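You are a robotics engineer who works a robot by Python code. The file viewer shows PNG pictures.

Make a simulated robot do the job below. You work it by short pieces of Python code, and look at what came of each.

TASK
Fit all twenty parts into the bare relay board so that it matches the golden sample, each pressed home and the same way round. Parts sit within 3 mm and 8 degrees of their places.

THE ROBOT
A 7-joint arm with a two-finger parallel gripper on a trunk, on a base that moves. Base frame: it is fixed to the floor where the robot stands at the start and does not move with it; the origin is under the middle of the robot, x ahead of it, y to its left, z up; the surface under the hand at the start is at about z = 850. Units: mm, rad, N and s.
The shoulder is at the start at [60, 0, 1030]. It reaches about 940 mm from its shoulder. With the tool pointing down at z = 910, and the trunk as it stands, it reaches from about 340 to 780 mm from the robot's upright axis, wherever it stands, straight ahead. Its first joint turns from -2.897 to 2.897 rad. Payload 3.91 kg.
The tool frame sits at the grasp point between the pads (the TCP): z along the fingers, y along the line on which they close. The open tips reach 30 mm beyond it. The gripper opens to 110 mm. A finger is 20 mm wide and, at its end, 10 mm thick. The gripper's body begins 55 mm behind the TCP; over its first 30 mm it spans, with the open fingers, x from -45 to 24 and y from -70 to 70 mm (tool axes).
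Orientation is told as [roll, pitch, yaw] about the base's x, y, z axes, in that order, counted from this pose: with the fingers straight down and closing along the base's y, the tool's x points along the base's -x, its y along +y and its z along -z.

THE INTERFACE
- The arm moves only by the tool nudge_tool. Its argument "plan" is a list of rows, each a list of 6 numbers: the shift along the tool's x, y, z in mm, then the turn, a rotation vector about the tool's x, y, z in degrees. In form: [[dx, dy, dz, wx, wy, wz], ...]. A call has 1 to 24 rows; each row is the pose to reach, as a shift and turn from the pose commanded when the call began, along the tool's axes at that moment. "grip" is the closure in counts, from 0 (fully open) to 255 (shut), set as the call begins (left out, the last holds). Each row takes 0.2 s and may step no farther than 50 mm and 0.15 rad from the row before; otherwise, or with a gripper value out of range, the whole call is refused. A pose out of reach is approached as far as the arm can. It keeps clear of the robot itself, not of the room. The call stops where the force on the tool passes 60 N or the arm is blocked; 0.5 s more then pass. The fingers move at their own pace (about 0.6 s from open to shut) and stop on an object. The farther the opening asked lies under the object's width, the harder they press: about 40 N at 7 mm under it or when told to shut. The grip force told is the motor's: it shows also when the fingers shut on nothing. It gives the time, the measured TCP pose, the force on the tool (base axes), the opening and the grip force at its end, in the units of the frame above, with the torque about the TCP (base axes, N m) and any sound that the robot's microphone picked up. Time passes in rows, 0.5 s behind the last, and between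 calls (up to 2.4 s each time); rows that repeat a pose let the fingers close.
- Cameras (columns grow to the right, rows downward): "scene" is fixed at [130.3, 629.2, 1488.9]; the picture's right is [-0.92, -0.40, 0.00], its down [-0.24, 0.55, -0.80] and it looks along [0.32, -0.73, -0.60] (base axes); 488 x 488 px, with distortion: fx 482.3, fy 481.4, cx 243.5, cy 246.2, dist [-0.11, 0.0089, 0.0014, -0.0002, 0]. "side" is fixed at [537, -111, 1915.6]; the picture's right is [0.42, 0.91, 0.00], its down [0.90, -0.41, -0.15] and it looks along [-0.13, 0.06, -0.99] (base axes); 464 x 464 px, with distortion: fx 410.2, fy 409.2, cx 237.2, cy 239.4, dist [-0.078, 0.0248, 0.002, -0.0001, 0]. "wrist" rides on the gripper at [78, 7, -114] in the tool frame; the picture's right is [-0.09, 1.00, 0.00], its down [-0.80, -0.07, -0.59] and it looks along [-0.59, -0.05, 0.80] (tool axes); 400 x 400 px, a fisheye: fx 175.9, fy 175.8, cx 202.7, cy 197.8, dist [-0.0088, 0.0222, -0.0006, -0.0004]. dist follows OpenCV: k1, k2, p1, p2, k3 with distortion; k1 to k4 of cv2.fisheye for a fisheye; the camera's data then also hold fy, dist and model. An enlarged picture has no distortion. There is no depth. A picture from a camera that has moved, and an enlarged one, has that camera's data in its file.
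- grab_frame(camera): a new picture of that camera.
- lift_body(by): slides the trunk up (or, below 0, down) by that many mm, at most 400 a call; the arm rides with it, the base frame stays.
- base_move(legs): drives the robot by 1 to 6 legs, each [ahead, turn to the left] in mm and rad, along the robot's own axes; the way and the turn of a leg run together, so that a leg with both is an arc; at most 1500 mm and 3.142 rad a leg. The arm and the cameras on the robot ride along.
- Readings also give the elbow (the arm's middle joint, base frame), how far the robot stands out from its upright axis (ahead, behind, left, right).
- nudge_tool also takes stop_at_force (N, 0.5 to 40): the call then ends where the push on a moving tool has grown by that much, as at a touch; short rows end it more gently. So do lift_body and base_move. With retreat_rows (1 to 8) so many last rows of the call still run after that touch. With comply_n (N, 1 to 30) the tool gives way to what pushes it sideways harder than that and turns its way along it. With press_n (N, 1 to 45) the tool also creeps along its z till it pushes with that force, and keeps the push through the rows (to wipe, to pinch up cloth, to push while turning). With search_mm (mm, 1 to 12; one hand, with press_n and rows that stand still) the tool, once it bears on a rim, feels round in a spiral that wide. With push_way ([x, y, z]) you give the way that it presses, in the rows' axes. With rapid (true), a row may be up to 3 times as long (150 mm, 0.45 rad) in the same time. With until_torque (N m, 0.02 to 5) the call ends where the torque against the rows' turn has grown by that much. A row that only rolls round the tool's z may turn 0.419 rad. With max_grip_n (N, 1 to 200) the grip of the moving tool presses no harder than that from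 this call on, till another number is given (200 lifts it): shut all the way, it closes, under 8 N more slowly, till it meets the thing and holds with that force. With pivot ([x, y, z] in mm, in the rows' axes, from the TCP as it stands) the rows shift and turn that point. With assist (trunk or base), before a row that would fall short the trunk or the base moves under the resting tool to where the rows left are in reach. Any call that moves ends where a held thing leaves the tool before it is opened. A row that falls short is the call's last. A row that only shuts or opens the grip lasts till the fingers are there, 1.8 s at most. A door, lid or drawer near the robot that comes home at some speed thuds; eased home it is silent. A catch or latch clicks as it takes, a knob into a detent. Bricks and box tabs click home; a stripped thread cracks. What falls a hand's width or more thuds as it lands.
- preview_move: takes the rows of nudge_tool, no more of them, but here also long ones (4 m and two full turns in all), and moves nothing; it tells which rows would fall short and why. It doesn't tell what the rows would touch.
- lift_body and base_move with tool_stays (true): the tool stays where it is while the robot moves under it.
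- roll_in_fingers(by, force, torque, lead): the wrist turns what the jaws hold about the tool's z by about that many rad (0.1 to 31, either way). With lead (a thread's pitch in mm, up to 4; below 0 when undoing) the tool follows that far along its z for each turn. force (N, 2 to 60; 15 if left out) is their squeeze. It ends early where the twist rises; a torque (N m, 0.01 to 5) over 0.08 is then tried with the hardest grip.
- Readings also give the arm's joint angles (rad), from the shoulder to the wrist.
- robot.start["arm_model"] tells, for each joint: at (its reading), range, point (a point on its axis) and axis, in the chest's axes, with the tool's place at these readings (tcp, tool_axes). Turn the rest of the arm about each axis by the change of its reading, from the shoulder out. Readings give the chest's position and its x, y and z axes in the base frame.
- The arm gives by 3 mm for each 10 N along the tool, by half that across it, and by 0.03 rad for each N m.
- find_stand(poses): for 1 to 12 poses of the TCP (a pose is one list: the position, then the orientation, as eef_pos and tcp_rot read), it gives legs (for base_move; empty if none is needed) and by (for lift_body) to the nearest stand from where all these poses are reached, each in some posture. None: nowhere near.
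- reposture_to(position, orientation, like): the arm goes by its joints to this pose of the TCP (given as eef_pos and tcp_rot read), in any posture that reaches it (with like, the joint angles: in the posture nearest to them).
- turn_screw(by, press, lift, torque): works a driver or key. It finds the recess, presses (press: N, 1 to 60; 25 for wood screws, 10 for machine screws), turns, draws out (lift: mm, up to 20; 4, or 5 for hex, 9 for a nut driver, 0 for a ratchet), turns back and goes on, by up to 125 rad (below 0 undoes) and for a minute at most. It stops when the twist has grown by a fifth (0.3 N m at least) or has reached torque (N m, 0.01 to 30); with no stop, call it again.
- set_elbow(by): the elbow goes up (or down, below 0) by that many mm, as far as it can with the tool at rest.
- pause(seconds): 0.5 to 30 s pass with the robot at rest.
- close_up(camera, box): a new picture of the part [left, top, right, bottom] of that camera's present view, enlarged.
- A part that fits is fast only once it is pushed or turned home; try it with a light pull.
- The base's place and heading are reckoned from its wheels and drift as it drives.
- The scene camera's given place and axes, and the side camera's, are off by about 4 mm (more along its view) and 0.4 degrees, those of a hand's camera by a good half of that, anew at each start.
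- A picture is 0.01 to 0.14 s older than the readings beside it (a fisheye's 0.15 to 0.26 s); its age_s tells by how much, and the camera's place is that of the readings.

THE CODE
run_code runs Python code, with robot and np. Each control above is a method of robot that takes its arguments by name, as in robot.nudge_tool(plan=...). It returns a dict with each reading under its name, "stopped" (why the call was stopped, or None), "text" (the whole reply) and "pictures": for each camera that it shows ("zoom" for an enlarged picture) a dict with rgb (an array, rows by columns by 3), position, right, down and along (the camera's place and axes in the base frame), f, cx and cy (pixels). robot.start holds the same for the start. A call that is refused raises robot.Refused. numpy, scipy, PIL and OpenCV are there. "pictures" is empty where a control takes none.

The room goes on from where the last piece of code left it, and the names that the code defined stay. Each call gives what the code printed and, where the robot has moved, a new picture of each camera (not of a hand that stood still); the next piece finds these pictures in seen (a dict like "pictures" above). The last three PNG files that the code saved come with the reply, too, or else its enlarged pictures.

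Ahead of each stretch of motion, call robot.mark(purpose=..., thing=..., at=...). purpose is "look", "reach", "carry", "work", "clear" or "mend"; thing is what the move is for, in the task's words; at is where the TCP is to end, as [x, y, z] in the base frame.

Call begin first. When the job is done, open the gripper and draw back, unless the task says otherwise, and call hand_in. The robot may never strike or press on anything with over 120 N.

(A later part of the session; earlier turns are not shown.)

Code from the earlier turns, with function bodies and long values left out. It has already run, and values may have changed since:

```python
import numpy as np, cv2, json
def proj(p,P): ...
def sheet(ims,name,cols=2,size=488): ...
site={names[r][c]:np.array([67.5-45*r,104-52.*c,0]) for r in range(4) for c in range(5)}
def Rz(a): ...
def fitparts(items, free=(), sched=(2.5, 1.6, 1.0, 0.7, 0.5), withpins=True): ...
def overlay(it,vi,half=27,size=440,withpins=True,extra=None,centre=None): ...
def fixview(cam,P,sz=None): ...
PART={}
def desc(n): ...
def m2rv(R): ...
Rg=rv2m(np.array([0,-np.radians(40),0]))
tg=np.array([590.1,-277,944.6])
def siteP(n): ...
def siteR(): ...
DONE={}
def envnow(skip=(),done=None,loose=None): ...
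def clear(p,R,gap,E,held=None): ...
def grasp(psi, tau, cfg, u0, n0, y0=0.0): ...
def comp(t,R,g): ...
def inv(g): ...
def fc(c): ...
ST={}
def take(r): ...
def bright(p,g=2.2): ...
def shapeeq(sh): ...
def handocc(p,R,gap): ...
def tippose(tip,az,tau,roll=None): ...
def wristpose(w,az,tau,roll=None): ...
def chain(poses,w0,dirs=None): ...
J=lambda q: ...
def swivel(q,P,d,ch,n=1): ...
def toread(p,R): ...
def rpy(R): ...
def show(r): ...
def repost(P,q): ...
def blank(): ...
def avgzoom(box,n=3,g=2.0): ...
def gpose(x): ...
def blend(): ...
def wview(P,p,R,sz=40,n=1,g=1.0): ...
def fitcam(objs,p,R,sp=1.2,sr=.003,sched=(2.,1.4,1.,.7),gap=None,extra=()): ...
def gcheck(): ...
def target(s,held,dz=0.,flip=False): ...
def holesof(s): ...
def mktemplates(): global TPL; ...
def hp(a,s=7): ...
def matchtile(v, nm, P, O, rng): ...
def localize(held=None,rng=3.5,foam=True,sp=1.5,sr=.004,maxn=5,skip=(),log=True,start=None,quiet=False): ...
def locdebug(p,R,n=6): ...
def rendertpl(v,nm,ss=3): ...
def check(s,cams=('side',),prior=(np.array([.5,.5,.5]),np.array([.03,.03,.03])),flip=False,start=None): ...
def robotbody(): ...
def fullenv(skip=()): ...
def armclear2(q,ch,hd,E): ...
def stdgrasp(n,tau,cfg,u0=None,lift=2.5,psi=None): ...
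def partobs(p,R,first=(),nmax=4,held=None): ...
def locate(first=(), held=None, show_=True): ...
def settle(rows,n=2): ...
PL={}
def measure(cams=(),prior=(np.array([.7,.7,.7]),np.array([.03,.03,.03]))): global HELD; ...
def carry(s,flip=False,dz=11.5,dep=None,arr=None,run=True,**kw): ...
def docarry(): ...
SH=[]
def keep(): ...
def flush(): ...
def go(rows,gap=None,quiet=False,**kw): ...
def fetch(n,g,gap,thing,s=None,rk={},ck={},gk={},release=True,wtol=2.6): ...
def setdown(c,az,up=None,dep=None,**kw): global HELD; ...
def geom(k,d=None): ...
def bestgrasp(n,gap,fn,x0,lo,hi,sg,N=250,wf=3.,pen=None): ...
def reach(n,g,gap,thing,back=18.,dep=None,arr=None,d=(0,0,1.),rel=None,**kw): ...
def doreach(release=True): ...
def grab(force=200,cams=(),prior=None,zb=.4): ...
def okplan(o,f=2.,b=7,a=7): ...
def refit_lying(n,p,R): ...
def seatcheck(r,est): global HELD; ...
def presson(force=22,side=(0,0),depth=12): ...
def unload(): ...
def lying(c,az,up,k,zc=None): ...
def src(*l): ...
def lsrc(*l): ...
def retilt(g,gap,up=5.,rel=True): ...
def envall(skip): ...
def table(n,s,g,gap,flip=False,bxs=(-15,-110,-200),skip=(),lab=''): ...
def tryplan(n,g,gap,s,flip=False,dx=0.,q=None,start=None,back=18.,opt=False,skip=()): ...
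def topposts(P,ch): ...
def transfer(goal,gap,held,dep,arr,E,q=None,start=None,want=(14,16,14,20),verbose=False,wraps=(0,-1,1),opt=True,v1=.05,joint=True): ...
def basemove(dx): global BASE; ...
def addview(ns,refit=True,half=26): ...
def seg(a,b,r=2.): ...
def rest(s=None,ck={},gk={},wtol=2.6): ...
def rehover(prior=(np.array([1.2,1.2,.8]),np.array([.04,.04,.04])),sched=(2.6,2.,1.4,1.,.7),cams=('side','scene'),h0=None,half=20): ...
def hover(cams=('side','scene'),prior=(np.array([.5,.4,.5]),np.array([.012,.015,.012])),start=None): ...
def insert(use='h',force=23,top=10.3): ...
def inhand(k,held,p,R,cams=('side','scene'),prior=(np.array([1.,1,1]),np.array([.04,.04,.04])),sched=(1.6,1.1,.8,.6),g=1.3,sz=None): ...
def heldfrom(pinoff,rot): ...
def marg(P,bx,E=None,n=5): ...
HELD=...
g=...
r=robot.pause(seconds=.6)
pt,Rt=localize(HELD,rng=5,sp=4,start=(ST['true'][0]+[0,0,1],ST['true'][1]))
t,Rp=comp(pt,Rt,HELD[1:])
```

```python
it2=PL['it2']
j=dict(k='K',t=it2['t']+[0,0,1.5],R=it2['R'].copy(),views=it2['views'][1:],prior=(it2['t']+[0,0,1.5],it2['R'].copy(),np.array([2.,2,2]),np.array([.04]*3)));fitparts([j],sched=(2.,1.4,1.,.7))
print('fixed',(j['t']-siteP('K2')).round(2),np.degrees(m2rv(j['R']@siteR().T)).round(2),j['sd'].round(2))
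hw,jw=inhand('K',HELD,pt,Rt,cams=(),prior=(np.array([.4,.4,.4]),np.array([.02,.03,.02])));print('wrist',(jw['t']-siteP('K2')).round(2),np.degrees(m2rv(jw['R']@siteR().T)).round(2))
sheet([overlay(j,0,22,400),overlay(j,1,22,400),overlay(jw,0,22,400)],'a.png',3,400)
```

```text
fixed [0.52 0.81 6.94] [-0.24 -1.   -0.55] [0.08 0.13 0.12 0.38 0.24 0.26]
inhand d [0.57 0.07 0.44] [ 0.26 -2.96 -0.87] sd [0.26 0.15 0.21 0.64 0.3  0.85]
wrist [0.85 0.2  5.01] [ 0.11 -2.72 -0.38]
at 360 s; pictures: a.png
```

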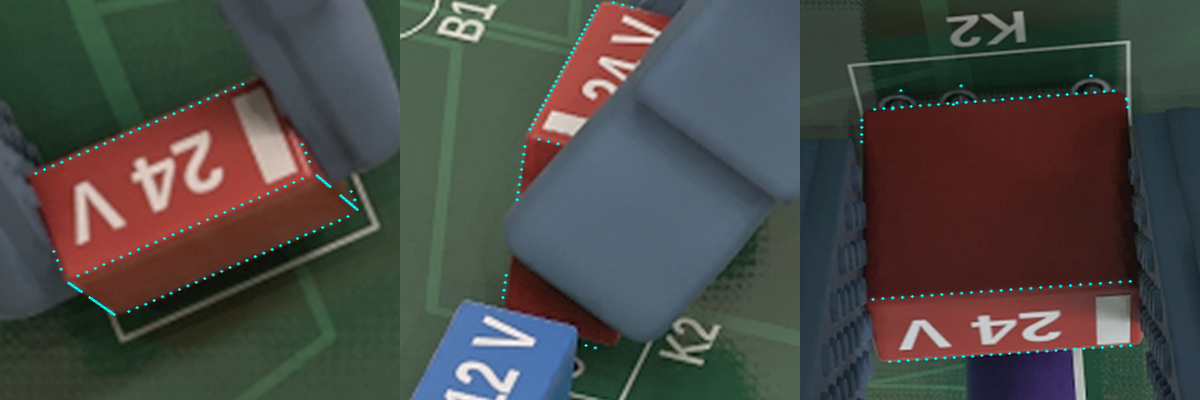

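```python
r=robot.pause(seconds=.8);take(r);print(r['force'],ST['meas'][0])
pt,Rt=localize(HELD,rng=5,sp=4,start=(pt+[0,0,2.5],Rt));PL['true']=(pt,Rt);print(pt.round(2))
h=rehover(prior=(np.array([1.,1.,1.]),np.array([.03,.03,.03])),sched=(2.6,2.,1.4,1.,.7),h0=HELD,half=22);print((PL['it2']['t']-siteP('K2')).round(2))
```

```text
[-0.6, 0.1, -0.5] [ 286.5 -247.4  912.2]
loc n=14+29 med=0.13 -guess=[-2.3 -0.2  0.6] [ 0.   -0.03  0.07] -cmd=[0.05 0.88 4.18] [-0.09 -0.23  0.03] sd=[0.06 0.03 0.06]
[ 285.8  -247.46  912.18]
inhand d [0.33 0.12 0.27] [-0.21 -1.1  -1.13] sd [0.06 0.07 0.05 0.23 0.18 0.24]
pins - site [0.69 0.91 0.73] [-0.3  -1.32 -1.09]
[0.53 0.95 7.73]
at 361 s; pictures: scene, wrist, side, a.png
```

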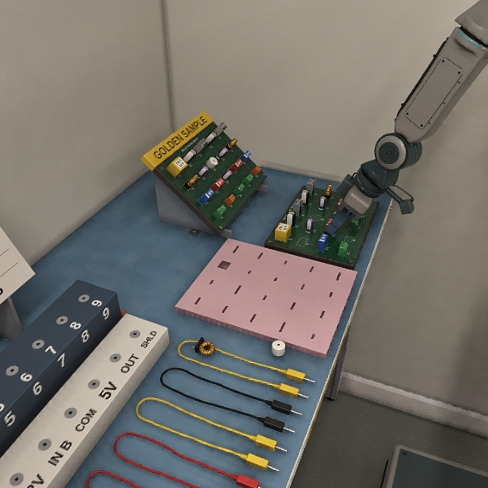

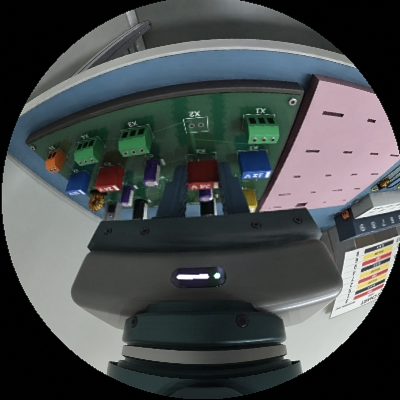

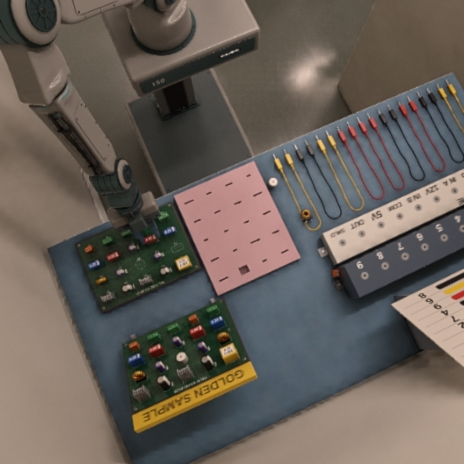

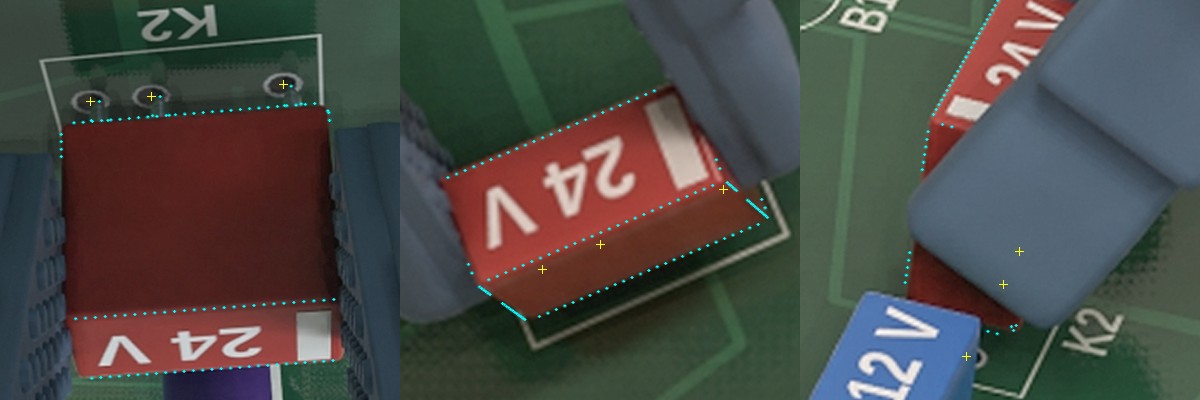

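```python
r=insert('h2',force=27,top=8.2)
if 'K2' in DONE:
    n='L_b';it=PART[n];E=fullenv([n]);print(desc(n))
    for psi in(0,-4,-7,-10):
        for lift in(3,4.5,6):
            g=stdgrasp(n,42,'F',lift=lift,psi=psi);GP=comp(it['t'],it['R'],g)
            print(psi,lift,'pick',fc(clear(*GP,33,E)),'closed',[fc(clear(*GP,w,E)[:1]) for w in(30,26)])
```

```text
t 364.0 stopped in row 13: | heard snap | F [-1.3, -0.1, 0.8] gap 27.7
inhand d [-0.21  0.05 -0.59] [0.87 0.94 0.31] sd [0.14 0.12 0.08 0.4  0.33 0.43]
part - site [ 0.37  0.14 -0.85] [0.88 0.43 0.38]
OK
L_b: t=[421.3 146.  858.4] az=176.8 el=-4.5 up=-9.7 sd=[0.04 0.03 0.04 0.2  0.29 0.29]
0 3 pick -0.7:table 22.5:leads closed ['-0.5:table', '-0.1:table']
0 4.5 pick 0.5:leads 24.0:leads closed ['1.0:table', '1.4:table']
0 6 pick 0.6:leads 25.4:leads closed ['2.1:leads', '2.8:table']
-4 3 pick 0.5:leads 24.0:leads closed ['1.2:table', '1.4:table']
-4 4.5 pick 0.5:leads 25.5:leads closed ['2.0:leads', '2.9:table']
-4 6 pick 1.1:leads 27.0:leads closed ['2.4:leads', '4.3:leads']
-7 3 pick 0.3:leads 25.2:leads closed ['1.8:leads', '1.8:leads']
-7 4.5 pick 0.9:leads 26.7:leads closed ['2.2:leads', '2.8:leads']
-7 6 pick 2.0:leads 28.1:leads closed ['3.1:leads', '4.0:leads']
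-10 3 pick 0.7:leads 25.5:leads closed ['2.0:leads', '1.2:leads']
-10 4.5 pick 1.9:leads 27.0:leads closed ['2.9:leads', '2.2:leads']
-10 6 pick 3.2:leads 28.2:B closed ['4.0:leads', '3.4:leads']
at 364 s; pictures: scene, wrist, side, a.png
```

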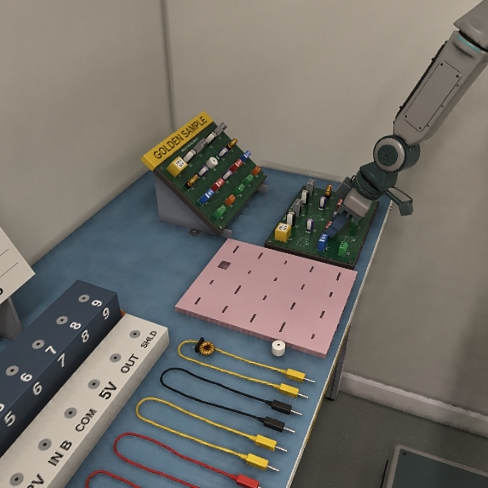

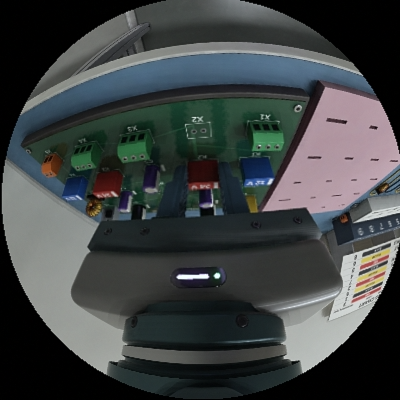

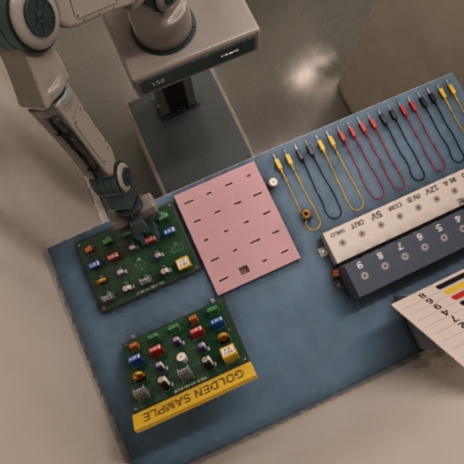

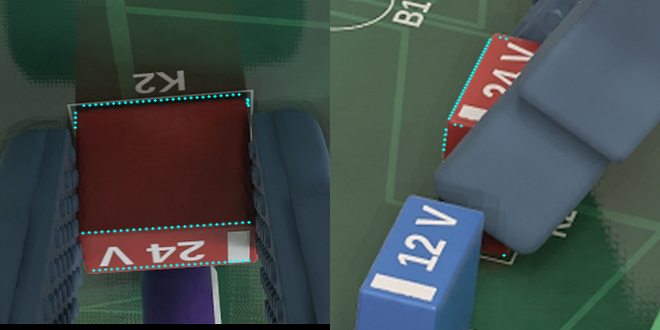

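```python
PL['s']=None
itB=PART['B'];itB['R']=Rz(np.radians(155-90));EB=fullenv(['B','L_b'])
for az in range(-180,180,30):
    g=grasp(az-65,28,'F',7.5,-2);GP=comp(itB['t'],itB['R'],g);print(az,fc(clear(*GP,30,EB)),marg(GP,-220),end=' | ')
print()
for cfg,tau in(('F',42),('B',45)):
    g=stdgrasp('L_b',tau,cfg,lift=4.5,psi=-8);GP=comp(PART['L_b']['t'],PART['L_b']['R'],g);print(cfg,fc(clear(*GP,33,fullenv(['L_b']))))
    q2,H=tryplan('L_b',g,33,'L1',True)
blank()
```

```text
-180 -3.1:foam 60.0:None 0.28 | -150 -3.1:foam 60.0:None 0.28 | -120 -0.1:foam 60.0:None 0.40 | -90 9.0:table 60.0:None 0.58 | -60 -0.1:foam 60.0:None 0.77 | -30 -3.1:foam 60.0:None 0.77 | 0 -3.1:foam 60.0:None 0.61 | 30 -0.9:foam 60.0:None 0.62 | 60 3.8:foam 60.0:None 0.79 | 90 9.0:table 60.0:None 0.75 | 120 3.8:foam 60.0:None 0.55 | 150 -0.9:foam 60.0:None 0.38 | 
F 1.2:leads 27.0:leads
plan wrap=0 cost=9.1 n=28 err=0.2 mar=0.28(4, 13) dq=0.11 f=3.7:K2@0 b=38.8:B@27 a=106.6:leads@27 q=[-1.05  1.16 -0.76  2.06  0.07 -0.56 -2.26]
plan wrap=-1 cost=9.1 n=29 err=0.2 mar=0.28(4, 17) dq=0.10 f=11.3:K1@28 b=33.9:B@0 h=4.0:board@28 a=98.8:leads@0 q=[ 0.66  0.82  0.22  2.19 -0.22 -0.55 -0.19]
   home mar 0.38 0.0
B 1.2:leads 20.4:leads
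plan wrap=0 cost=3.8 n=15 err=0.3 mar=0.30(4, 6) dq=0.15 f=3.7:K2@0 b=38.4:leads@14 a=123.8:leads@14 q=[-0.22  0.92  0.2   2.05  0.62 -0.79 -0.35]
plan wrap=0 cost=8.8 n=28 err=0.1 mar=0.24(4, 16) dq=0.11 f=10.1:K1@27 b=30.6:leads@0 h=4.0:board@27 a=116.1:leads@0 q=[-0.09  0.97 -0.63  2.21 -0.59 -0.92 -2.48]
   home mar 0.37 0.0
at 364 s; pictures: none, as the robot has not moved
```

```python
SH.clear()
g=stdgrasp('L_b',45,'B',lift=4.6,psi=-9)
o=reach('L_b',g,34,'toroid for L1',back=18)
if okplan(o): r=doreach(True);print(ST['true'][0]-PL['rows'][-1][0])
```

```text
plan wrap=0 cost=3.8 n=15 err=0.3 mar=0.30(4, 6) dq=0.15 f=3.7:K2@0 b=38.4:leads@14 a=123.8:leads@14 q=[-0.2   0.93  0.21  2.05  0.6  -0.79 -0.33]
at grasp 1.4:leads 20.4:leads 106.0:leads
t=368.2 d=[-1.5  0.4  1.6] F=[0.3, 0.2, -0.3] gap=36.7 gf=0.1 q=[-0.18  0.92  0.24  2.06  0.6  -0.8  -0.36]  
loc n=0+30 med=0.13 -guess=[-0.5  1.8 -2.1] [-0.07  0.09 -0.01] -cmd=[0.56 0.69 2.58] [-0.09  0.07 -0.09] sd=[0.53 0.48 0.25]
fitcam [-0.28  0.2   0.13] [ 0.01 -0.02 -0.01] sd [0.17 0.21 0.15]
L_b moved [-0.05  0.03  0.06] [-0.  -0.7  0.1]
true-cmd [0.28 0.89 2.72] [-0.09  0.06 -0.09]
[0.284 0.891 2.716]
at 368 s; pictures: scene, wrist, side, a.png
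```

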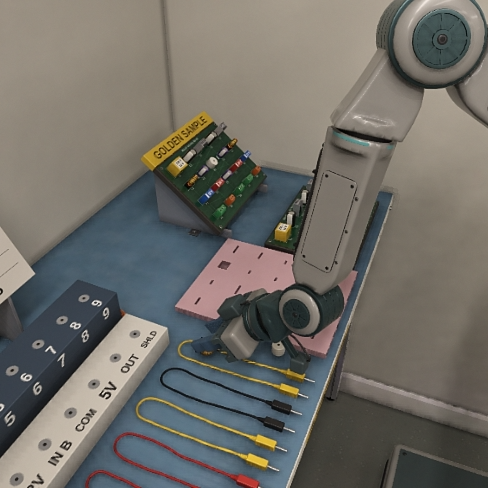

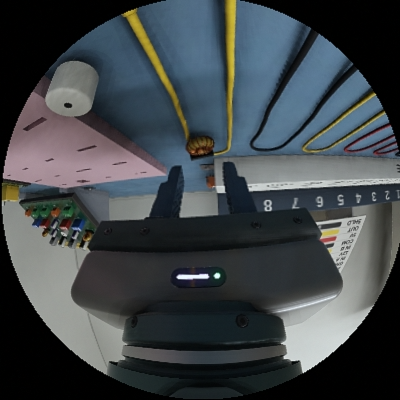

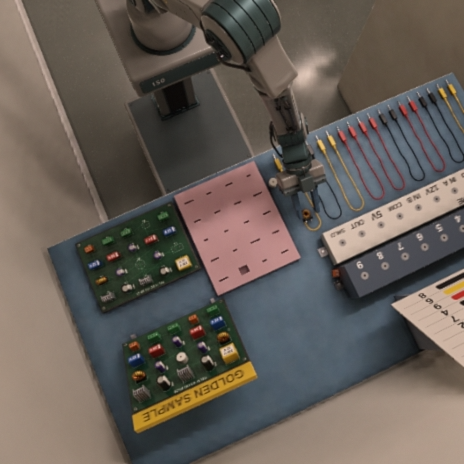

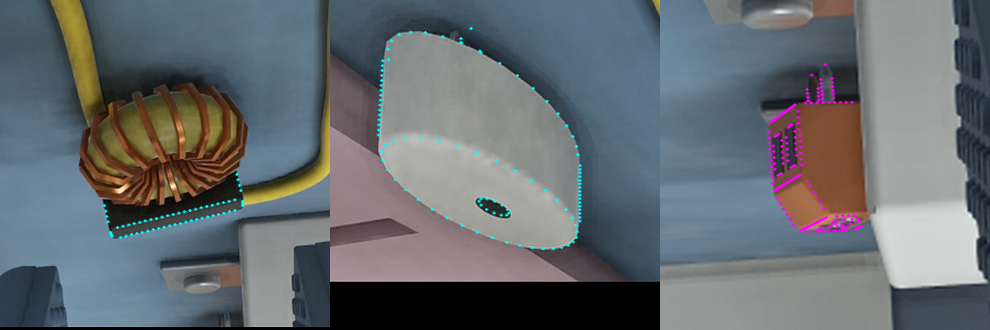

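```python
SH.clear()
it=PART['X2_b'];p,R=ST['true'];E=envnow(['X2_b']);occ=[shapeeq(s) for m,v in E.items() if m not in('table','wallB','wallR','wallL','leads') for s in v];it['wv']=[(wview(it['t']+[0,0,8],p,R,28,2,1.3),occ+handocc(p,R,ST['gap']))]
j=grab(cams=('side','scene'),zb=0,prior=(np.array([1.5,1,1]),np.array([.08,.08,.15])))
if j is not None:
    HELD,j=inhand('L',HELD,*ST['cmd'],prior=(np.array([1.5,1,1]),np.array([.05,.05,.08])),sched=(2.6,2.,1.4,1.,.7));print(HELD[2][:,1].round(3),(HELD[1]+HELD[2]@[0,0,16]).round(1))
    ims=[overlay(j,i,26,380) for i in range(3)]
    p,R=localize(HELD,rng=3,start=blend());it=PART['B'];v=wview(it['t']+[0,0,4],p,R,66,2,1.3)
    jb=dict(k='B',t=it['t'].copy(),R=it['R'].copy(),views=[(v,[])],prior=(it['t'].copy(),it['R'].copy(),np.array([1.,1,1]),np.array([.02,.02,.5])));fitparts([jb],sched=(2.6,2.,1.4,1.,.7))
    print('B',(jb['t']-it['t']).round(2),'pin az',np.degrees(np.arctan2(jb['R'][1,1],jb['R'][0,1])).round(1),jb['sd'].round(2));ims+=[overlay(jb,0,20,380,centre=jb['t']),v]
    sheet(ims,'a.png',3,380)
```

```text
t=370.1 d=[-1.4  1.3  0.1] F=[0.0, 1.4, 1.8] gap=25.9 gf=39.6 q=[-0.18  0.98  0.24  2.04  0.56 -0.85 -0.32]  
inhand d [-0.35 -0.2   0.79] [-3.37 -0.26 -5.3 ] sd [0.06 0.05 0.05 0.35 0.44 0.43]
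inhand d [ 0.05 -0.01 -0.02] [ 0.07  0.2  -0.5 ] sd [0.05 0.05 0.05 0.34 0.41 0.43]
[-0.001  0.997  0.08 ] [ 8.4  0.7 28.8]
loc n=0+17 med=0.11 -guess=[-1.8  1.   0.6] [ 0.04 -0.03  0.04] -cmd=[0.3  0.21 0.31] [ 0.4  -0.29 -0.1 ] sd=[0.83 0.76 0.25]
B [ 0.45 -0.66 -0.01] pin az 168.3 [0.21 0.2  0.14 0.67 0.62 1.76]
at 370 s; pictures: scene, wrist, side, a.png
```

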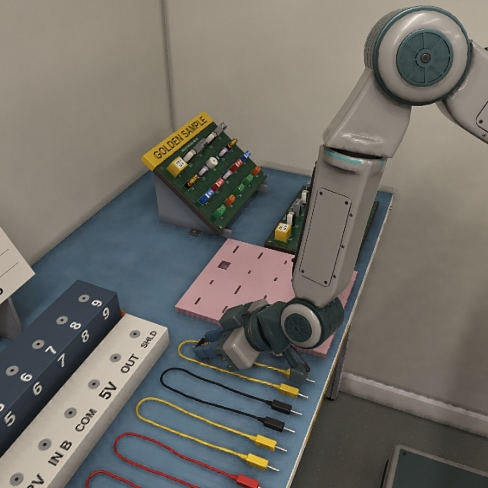

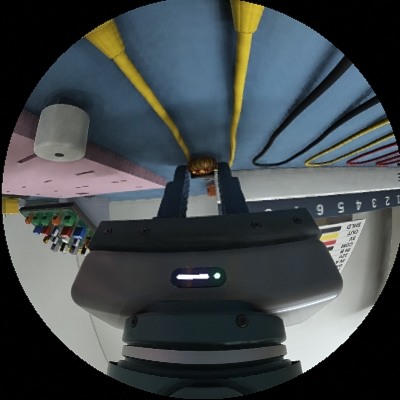

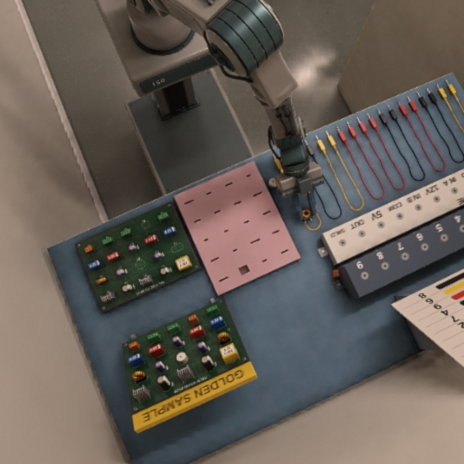

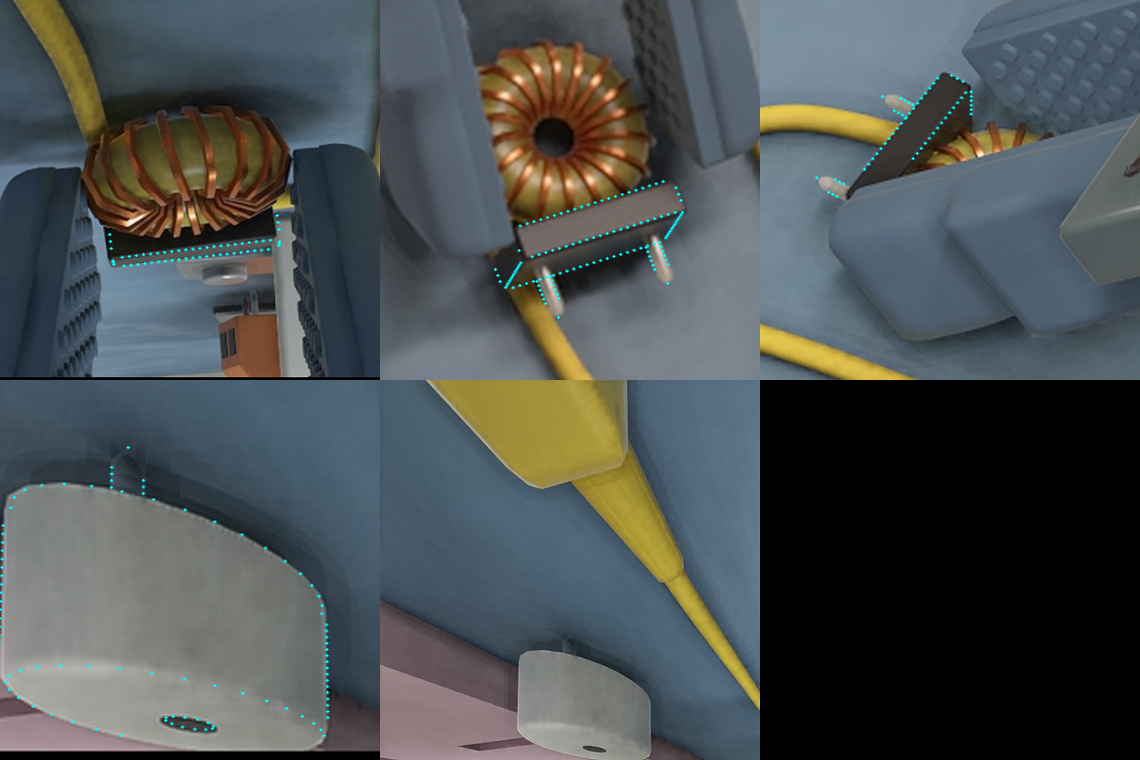

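```python
PART['B']['R']=Rz(np.radians(168.3-90));PART['B']['wv']=[(v,[])]
SH.clear();r=carry('L1',flip=True);keep();flush()
```

```text
plan wrap=1 cost=9.2 n=28 err=0.2 mar=0.27(4, 17) dq=0.10 f=10.7:K1@27 b=29.0:leads@0 h=4.0:board@27 a=114.2:leads@0 q=[-0.22  1.09 -0.8   2.21 -0.63 -1.06 -2.4 ]
at home 0.5:board 19.6:X1 127.1:X1
t=376.9 d=[-0.3 -0.5 -2.1] F=[0.4, -0.3, -0.1] gap=25.8 gf=40.1 q=[-0.22  1.1  -0.8   2.21 -0.62 -1.06 -2.4 ]  
loc n=11+26 med=0.16 -guess=[-2.2  0.7  1.1] [-0.06 -0.1  -0.02] -cmd=[ 0.07  0.33 -2.67] [ 0.45 -0.21 -0.19] sd=[0.04 0.05 0.05]
inhand d [-0.23 -0.62  0.06] [0.34 0.63 0.79] sd [0.14 0.11 0.46 0.66 0.74 0.43]
inhand d [-0.19 -0.25 -0.21] [-0.98  1.12  0.63] sd [0.05 0.09 0.16 0.91 0.62 0.33]
wrist pins - site [0.51 1.11 1.97] [ 0.11 -0.85  0.6 ]
all pins - site [0.83 1.49 1.77] [ 1.08 -1.96  1.23]
at 377 s; pictures: scene, wrist, side, a.png
```

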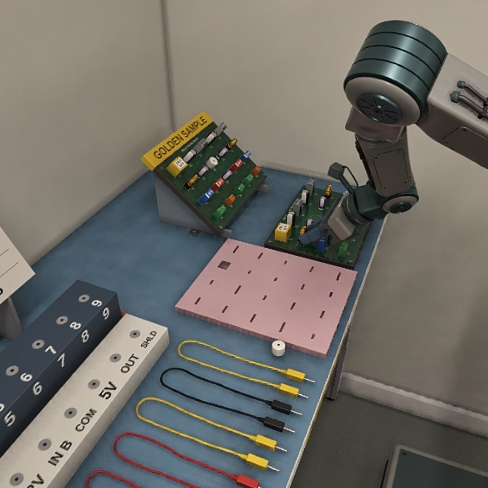

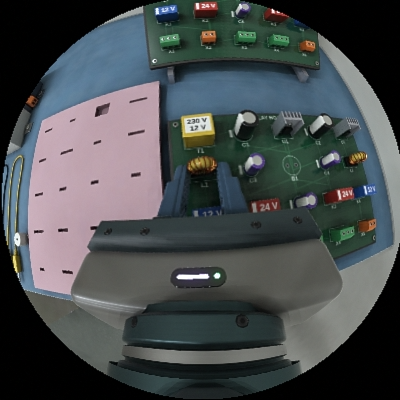

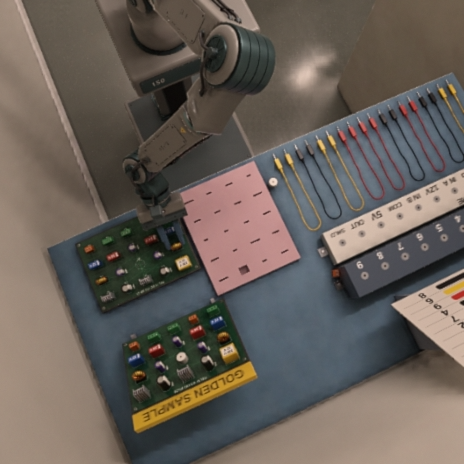

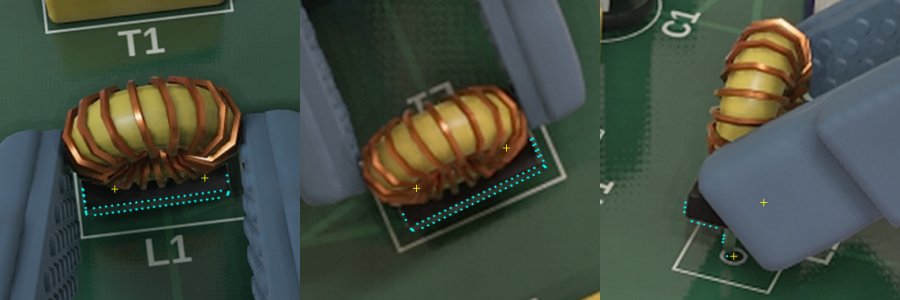

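```python
h=heldfrom([.75,1.35,1.8],[.6,-1.5,1.0]);Hh=target('L1',h,0,True);c=clear(*Hh,26,envnow());print(fc(c),fc(clear(*Hh,35,envnow())))
if c[0][0]>0.3: r=insert(h,force=25)
```

```text
1.0:board 21.9:X1 0.7:board 21.9:X1
t 380.5 stopped in row 15: | heard snap | F [-0.5, 2.9, 2.3] gap 25.7
inhand d [ 0.21 -0.1   0.04] [-0.1   0.7  -0.76] sd [0.14 0.14 0.47 1.08 0.84 0.49]
part - site [ 0.44 -0.21 -0.69] [-0.07 -1.1  -0.14]
OK
at 380 s; pictures: scene, wrist, side, a.png
```

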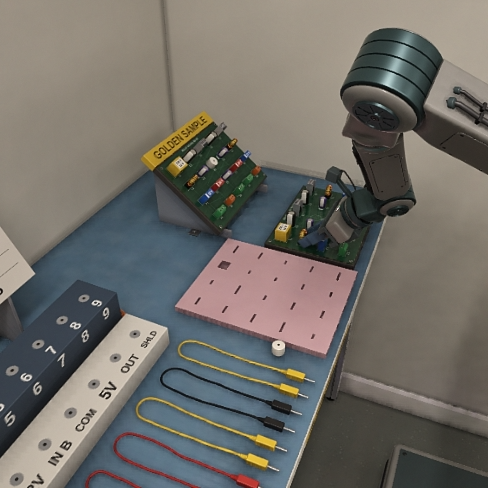

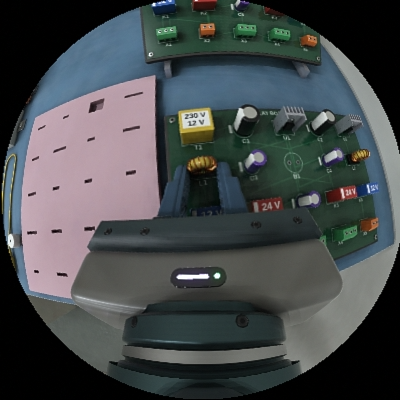

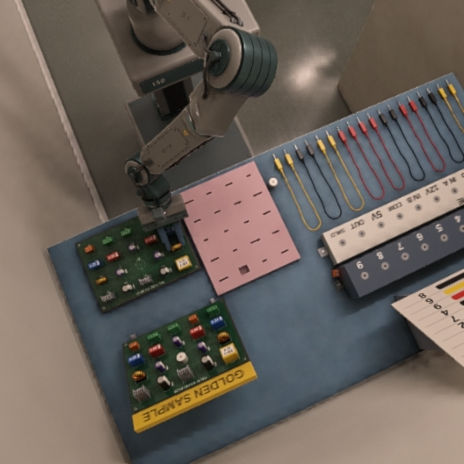

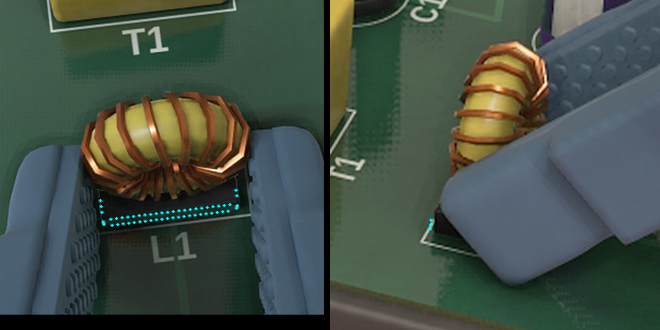

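```python
PL['s']=None
cg=tg+Rg@(site['B1']+[0,0,10]);p,R=ST['true']
sheet([bright(fixview('side',cg,26),1.3),bright(fixview('scene',cg,26),1.3),wview(siteP('B1'),p,R,50,1,1.3)],'a.png',3,400)
it=PART['B'];E=fullenv(['B']);En=envnow()
for psi in(-13,0):
    g=grasp(psi,35,'F',2.7+10*np.sin(np.radians(35)),-5.5);GP=comp(it['t'],it['R'],g)
    print(psi,fc(clear(*GP,32,E)),[fc(clear(*target('B1',('B',)+inv(g),0,fl),31,En)) for fl in(False,True)])
g=grasp(-10,35,'F',2.7+10*np.sin(np.radians(35)),-5.5)
for fl in(False,True): tryplan('B',g,32,'B1',fl)
```

```text
-13 3.9:foam 56.5:leads ['2.7:board 27.8:goldparts', '2.7:board 39.3:K2']
0 7.0:foam 56.5:leads ['2.7:board 26.4:goldparts', '2.7:board 40.2:C5']
plan wrap=-1 cost=13.3 n=41 err=0.2 mar=0.29(4, 6) dq=0.21 f=4.1:L1@0 b=30.9:X1@0 a=136.9:X1@0 q=[-0.85  1.08 -0.61  1.63  0.13  0.99  2.25]
plan wrap=0 cost=5.7 n=16 err=0.2 mar=0.25(6, 13) dq=0.21 f=13.7:foam@0 b=36.6:goldparts@15 h=4.0:board@15 a=99.7:goldparts@15 q=[ 0.26  1.47 -0.74  0.64  0.5   1.74  2.64]
   home mar 0.27 0.2
plan wrap=-1 cost=13.3 n=41 err=0.2 mar=0.29(4, 6) dq=0.21 f=4.1:L1@0 b=30.9:X1@0 a=136.9:X1@0 q=[-0.85  1.08 -0.61  1.63  0.13  0.99  2.25]
plan wrap=0 cost=5.6 n=19 err=0.1 mar=0.47(4, 10) dq=0.17 f=13.8:foam@0 b=50.8:K2@18 h=4.0:board@18 q=[ 0.63  0.84  0.    1.93 -0.93 -0.32  0.52]
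   home mar 0.65 0.0
at 380 s; pictures: a.png
```

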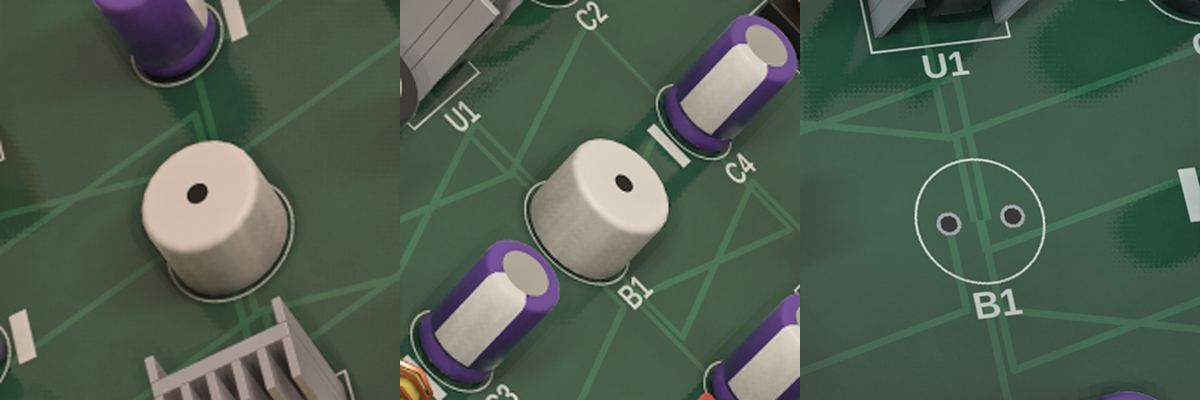

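```python
for psi in(172,180,190):
    g=grasp(psi,35,'F',2.7+10*np.sin(np.radians(35)),-5.5);GP=comp(it['t'],it['R'],g)
    print(psi,fc(clear(*GP,32,E)),[fc(clear(*target('B1',('B',)+inv(g),0,fl),31,En)) for fl in(False,True)])
g=grasp(176,35,'F',2.7+10*np.sin(np.radians(35)),-5.5)
q2,H=tryplan('B',g,32,'B1',False)
blank()
```

```text
172 4.6:foam 58.4:foam ['2.7:board 39.5:K2', '2.7:board 26.5:goldparts']
180 7.3:foam 58.4:foam ['2.7:board 40.2:C5', '2.7:board 26.4:goldparts']
190 8.9:table 58.4:foam ['2.7:board 39.3:K3', '2.7:board 27.4:goldparts']
plan wrap=0 cost=6.3 n=21 err=0.2 mar=0.31(4, 5) dq=0.21 f=4.2:L1@0 b=31.0:X1@0 a=137.0:X1@0 q=[-0.11  0.81 -0.19  2.11 -1.62 -0.72  0.4 ]
plan wrap=0 cost=4.2 n=16 err=0.1 mar=0.43(4, 4) dq=0.09 f=12.6:foam@0 b=51.4:K2@15 h=4.0:board@15 a=148.9:X3@15 q=[ 0.29  0.92 -0.46  1.91 -1.19 -0.64  0.89]
   home mar 0.67 0.3
at 380 s; pictures: none, as the robot has not moved
```

```python
SH.clear()
g=grasp(178,35,'F',2.7+10*np.sin(np.radians(35)),-5.5)
o=reach('B',g,33,'buzzer for B1',back=21)
if okplan(o): r=doreach(True);print(ST['true'][0]-PL['rows'][-1][0],np.degrees(np.arctan2(PART['B']['R'][1,1],PART['B']['R'][0,1])))
```

```text
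plan wrap=0 cost=6.3 n=21 err=0.2 mar=0.31(4, 5) dq=0.21 f=4.1:L1@0 b=30.8:X1@0 a=136.9:X1@0 q=[-0.14  0.81 -0.22  2.1  -1.65 -0.75  0.42]
at grasp 6.6:foam 58.4:foam 150.0:foam
t=386.2 d=[-2.  -1.9 -1. ] F=[0.5, -0.3, -0.1] gap=35.9 gf=0.1 q=[-0.15  0.81 -0.25  2.1  -1.66 -0.77  0.42]  
loc n=0+12 med=0.17 -guess=[-2.5  0.8  0.7] [0.03 0.01 0.06] -cmd=[-0.5  -2.18 -0.08] [-0.17  0.31  0.02] sd=[0.24 0.34 0.38]
fitcam [ 0.07 -0.22 -0.24] [-0.01 -0.   -0.  ] sd [0.23 0.54 0.4 ]
B moved [ 0.06  0.21 -0.06] [ 0.3 -0.2 -0.1]
true-cmd [-0.43 -2.4  -0.31] [-0.18  0.31  0.02]
[-0.426 -2.403 -0.313] 168.2058598692589
at 386 s; pictures: scene, wrist, side, a.png
```

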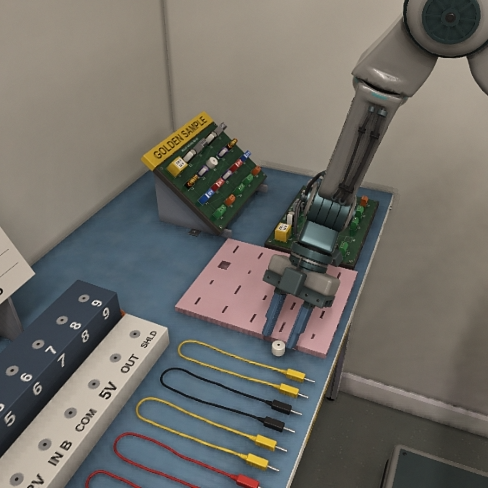

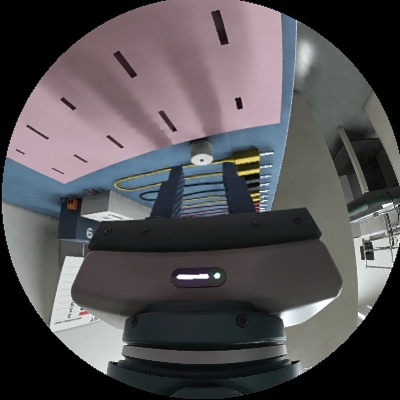

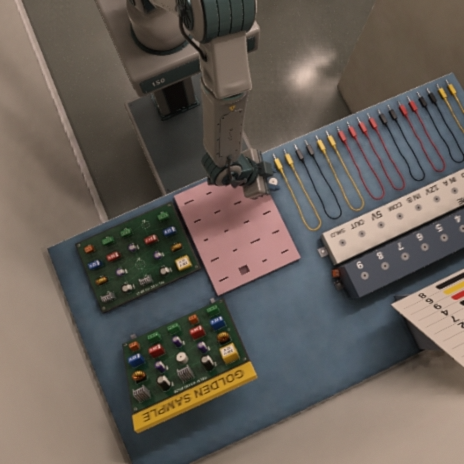

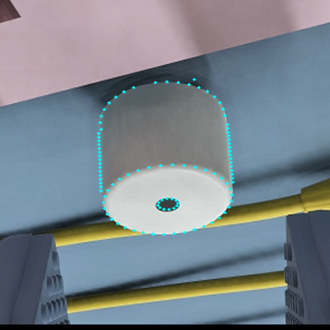

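```python
SH.clear()
rest('B1',gk=dict(cams=('side','scene'),zb=0,prior=(np.array([1.,1,1]),np.array([.03,.03,.03]))))
```

```text
t=388.2 d=[-0.5  0.5  0.8] F=[-0.2, 0.5, 0.2] gap=20.0 gf=39.9 q=[-0.14  0.86 -0.22  2.09 -1.58 -0.76  0.33]  
inhand d [-0.28 -0.08  0.4 ] [0.73 0.63 0.1 ] sd [0.09 0.08 0.05 0.38 0.34 1.4 ]
plan wrap=0 cost=4.5 n=16 err=0.2 mar=0.44(4, 4) dq=0.08 f=13.4:foam@0 b=50.0:K2@15 h=4.0:board@15 a=147.4:X3@15 q=[ 0.27  0.94 -0.5   1.91 -1.17 -0.69  0.86]
at home 2.0:board 38.9:K2 136.4:X3
t=392.1 d=[0.2 0.7 1.2] F=[0.1, 1.0, 0.8] gap=20.0 gf=40.1 q=[ 0.27  0.94 -0.5   1.91 -1.18 -0.69  0.86]  
loc n=10+16 med=0.11 -guess=[-2.8  0.8  1. ] [-0.02  0.04 -0.01] -cmd=[-0.02  0.52  1.05] [-0.03 -0.07  0.09] sd=[0.05 0.07 0.07]
inhand d [-0.31  0.35  0.02] [-0.2  -0.47 -0.02] sd [0.39 0.11 0.2  0.45 0.53 0.69]
inhand d [-0.4   0.08  0.21] [-0.22 -0.15 -0.45] sd [0.1  0.09 0.07 0.43 0.43 1.37]
wrist pins - site [-0.23  0.84  5.58] [-0.23 -0.54  0.07]
all pins - site [-0.61  0.9   5.79] [-0.45 -0.69 -0.38]
at 392 s; pictures: scene, wrist, side, a.png
```

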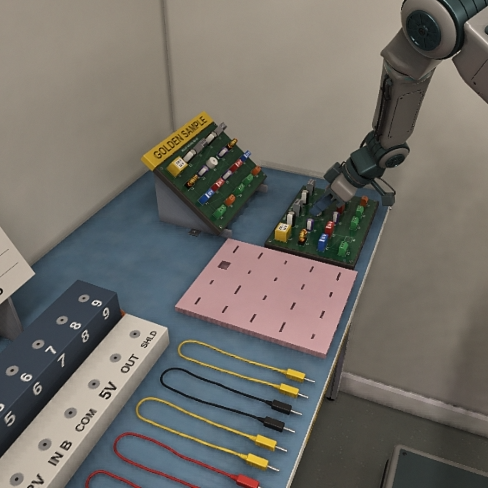

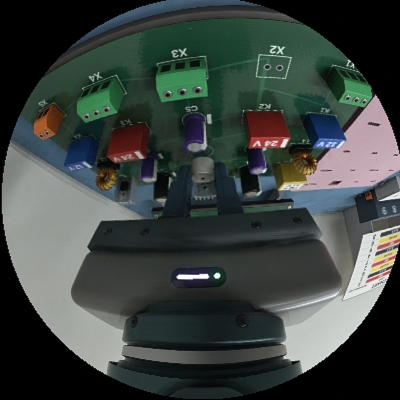

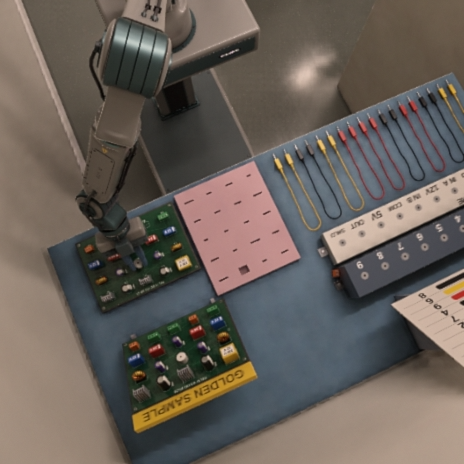

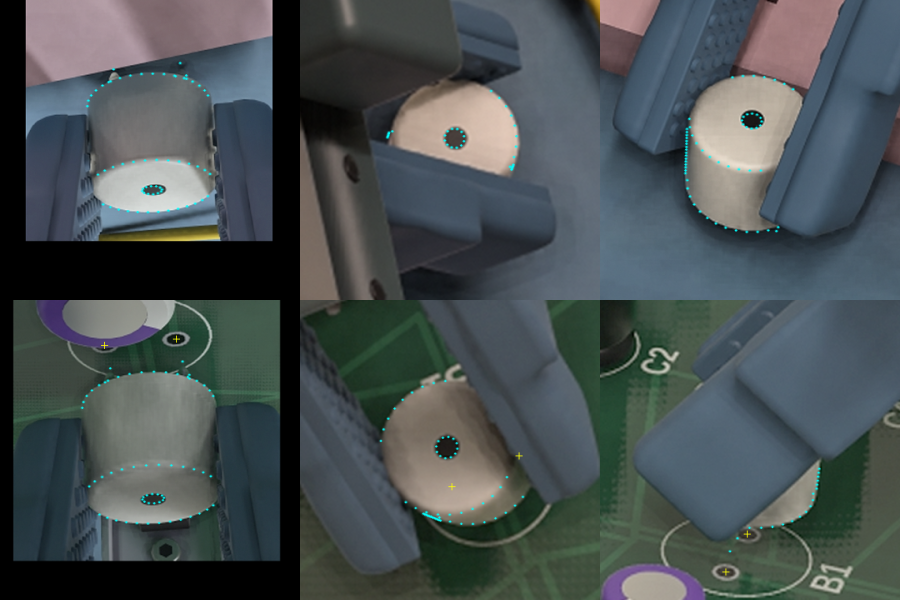

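```python
it=PL['it'];p,R=PL['true'];tips=np.array([it['t']+it['R']@[0,s*6,-7] for s in(1,-1)])
v=wview(tips.mean(0),p,R,26,6,1.5);s2=fixview('scene',tips[0],24);ims=[]
for vv in(v,dict(s2,rgb=bright(s2,1.6))):
    uc=proj(vv,tips.mean(0))[0];sc=vv['f']/((tips.mean(0)-vv['position'])@vv['along']);k=560/(26*sc)
    M=np.array([[k,0,280-k*uc[0]],[0,k,280-k*uc[1]]]);im=cv2.warpAffine(vv['rgb'],M,(560,560),flags=cv2.INTER_CUBIC);im=np.clip((im-im.mean())*1.8+120,0,255).astype(np.uint8);im2=im.copy()
    for yaw,col in((0,(0,255,255)),(6,(255,0,0)),(-6,(255,255,0))):
        for s in(1,-1):
            for z in(-7,-5.5,-4):
                u=proj(vv,it['t']+it['R']@Rz(np.radians(yaw))@[0,s*6,z])[0];cv2.circle(im2,tuple(int(round(a)) for a in M@[u[0],u[1],1]),2,col,-1)
    ims+=[im,im2]
sheet(ims,'a.png',2,560)
```

```text
at 392 s; pictures: a.png
```

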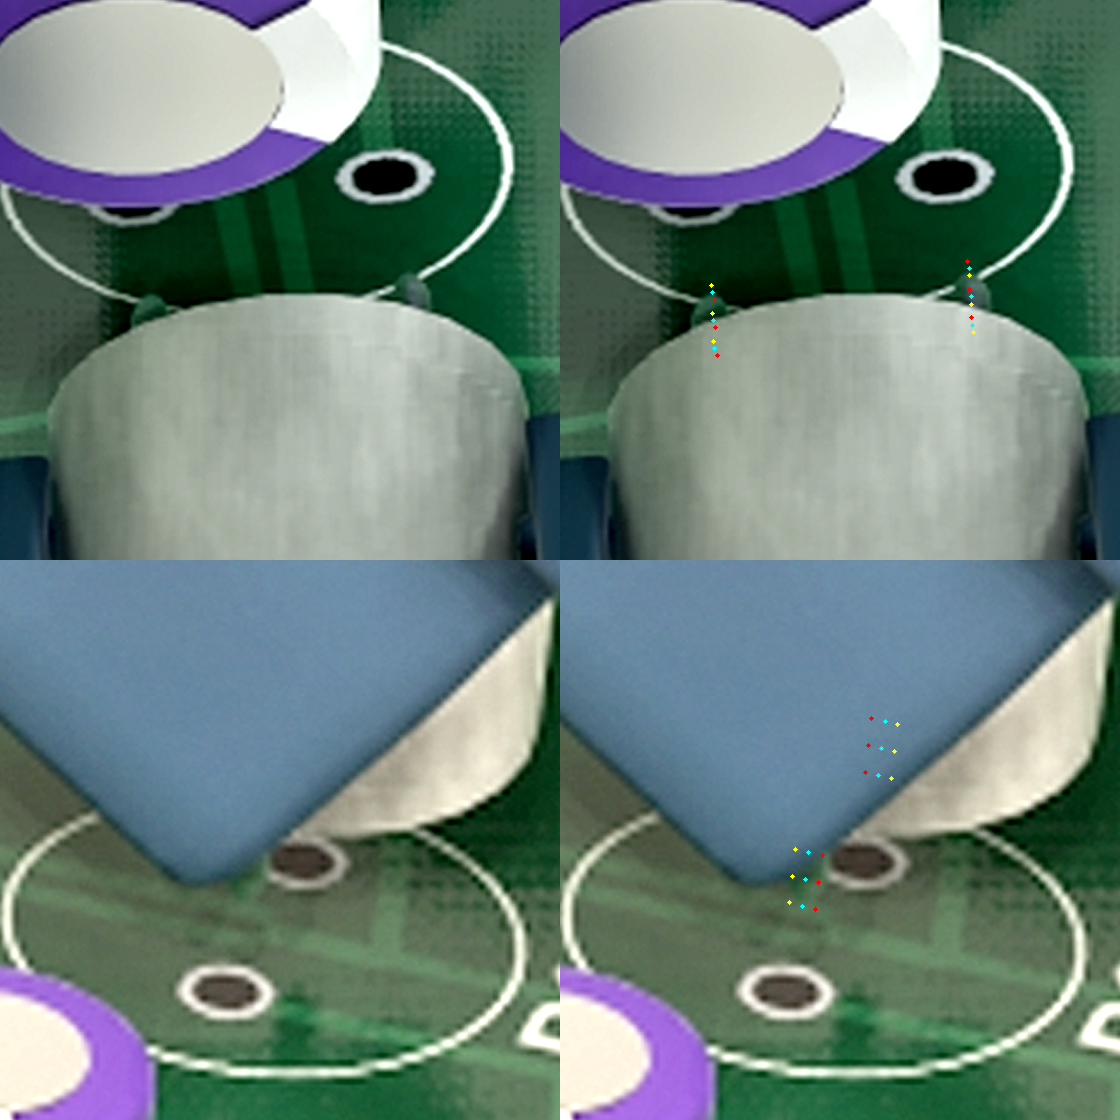

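```python
r=insert(force=25);keep()
if 'B1' in DONE:
    PL['s']=None;n='X2_b';it=PART[n];c=it['t']+it['R']@[0,0,9.];E=fullenv([n]);En=envnow()
    it['views']=[(fixview('side',c,30),[])]+it['wv'];it['prior']=(it['t'].copy(),it['R'].copy(),np.ones(3),np.array([.05]*3));fitparts([it],sched=(1.6,1.1,.7));print(desc(n),it['R'].round(2))
    sheet([overlay(it,0,45,400),overlay(it,1,25,400)],'a.png',2,400);keep()
    for tau in(30,38,45):
        for n0 in(0,2,4):
            g=grasp(180,tau,'F',2.7+10*np.sin(np.radians(tau)),n0);GP=comp(it['t'],it['R'],g);H=target('X2',('X2',)+inv(g),0);print(tau,n0,fc(clear(*GP,24,E)),fc(clear(*GP,17,E)[:1]),'|',fc(clear(*H,26,En)))
flush()
```

```text
t 395.7 stopped in row 15: | heard snap | F [-2.6, 2.1, -0.7] gap 20.0
inhand d [-0.15  0.    0.1 ] [ 0.16 -0.06  0.  ] sd [0.14 0.18 0.1  0.67 0.58 1.15]
part - site [ 0.15 -0.03 -0.43] [ 0.4  -0.18  0.03]
OK
X2_b: t=[577.1 146.2 856.7] az=104.1 el=89.4 up=-144.8 sd=[0.04 0.06 0.05 0.25 0.22 0.29] [[ 0.36 -0.93 -0.  ]
 [ 0.93  0.36  0.01]
 [-0.01 -0.01  1.  ]]
30 0 -2.2:dark 29.9:dark -2.2:dark | 2.7:board 60.0:None
30 2 -0.4:dark 30.9:dark -0.3:dark | 2.7:board 60.0:None
30 4 1.2:white 32.0:dark 1.4:dark | 2.7:board 60.0:None
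38 0 -1.5:dark 36.8:dark -1.5:dark | 2.7:board 60.0:None
38 2 0.3:dark 38.2:dark 0.4:dark | 2.7:board 60.0:None
38 4 1.2:white 39.5:dark 1.9:dark | 2.7:board 60.0:None
45 0 -0.8:dark 41.5:foam -0.7:dark | 2.7:board 60.0:None
45 2 1.1:dark 41.5:foam 1.1:dark | 2.7:board 60.0:None
45 4 1.3:white 41.5:foam 2.6:dark | 2.7:board 60.0:None
at 396 s; pictures: scene, wrist, side, a.png
```

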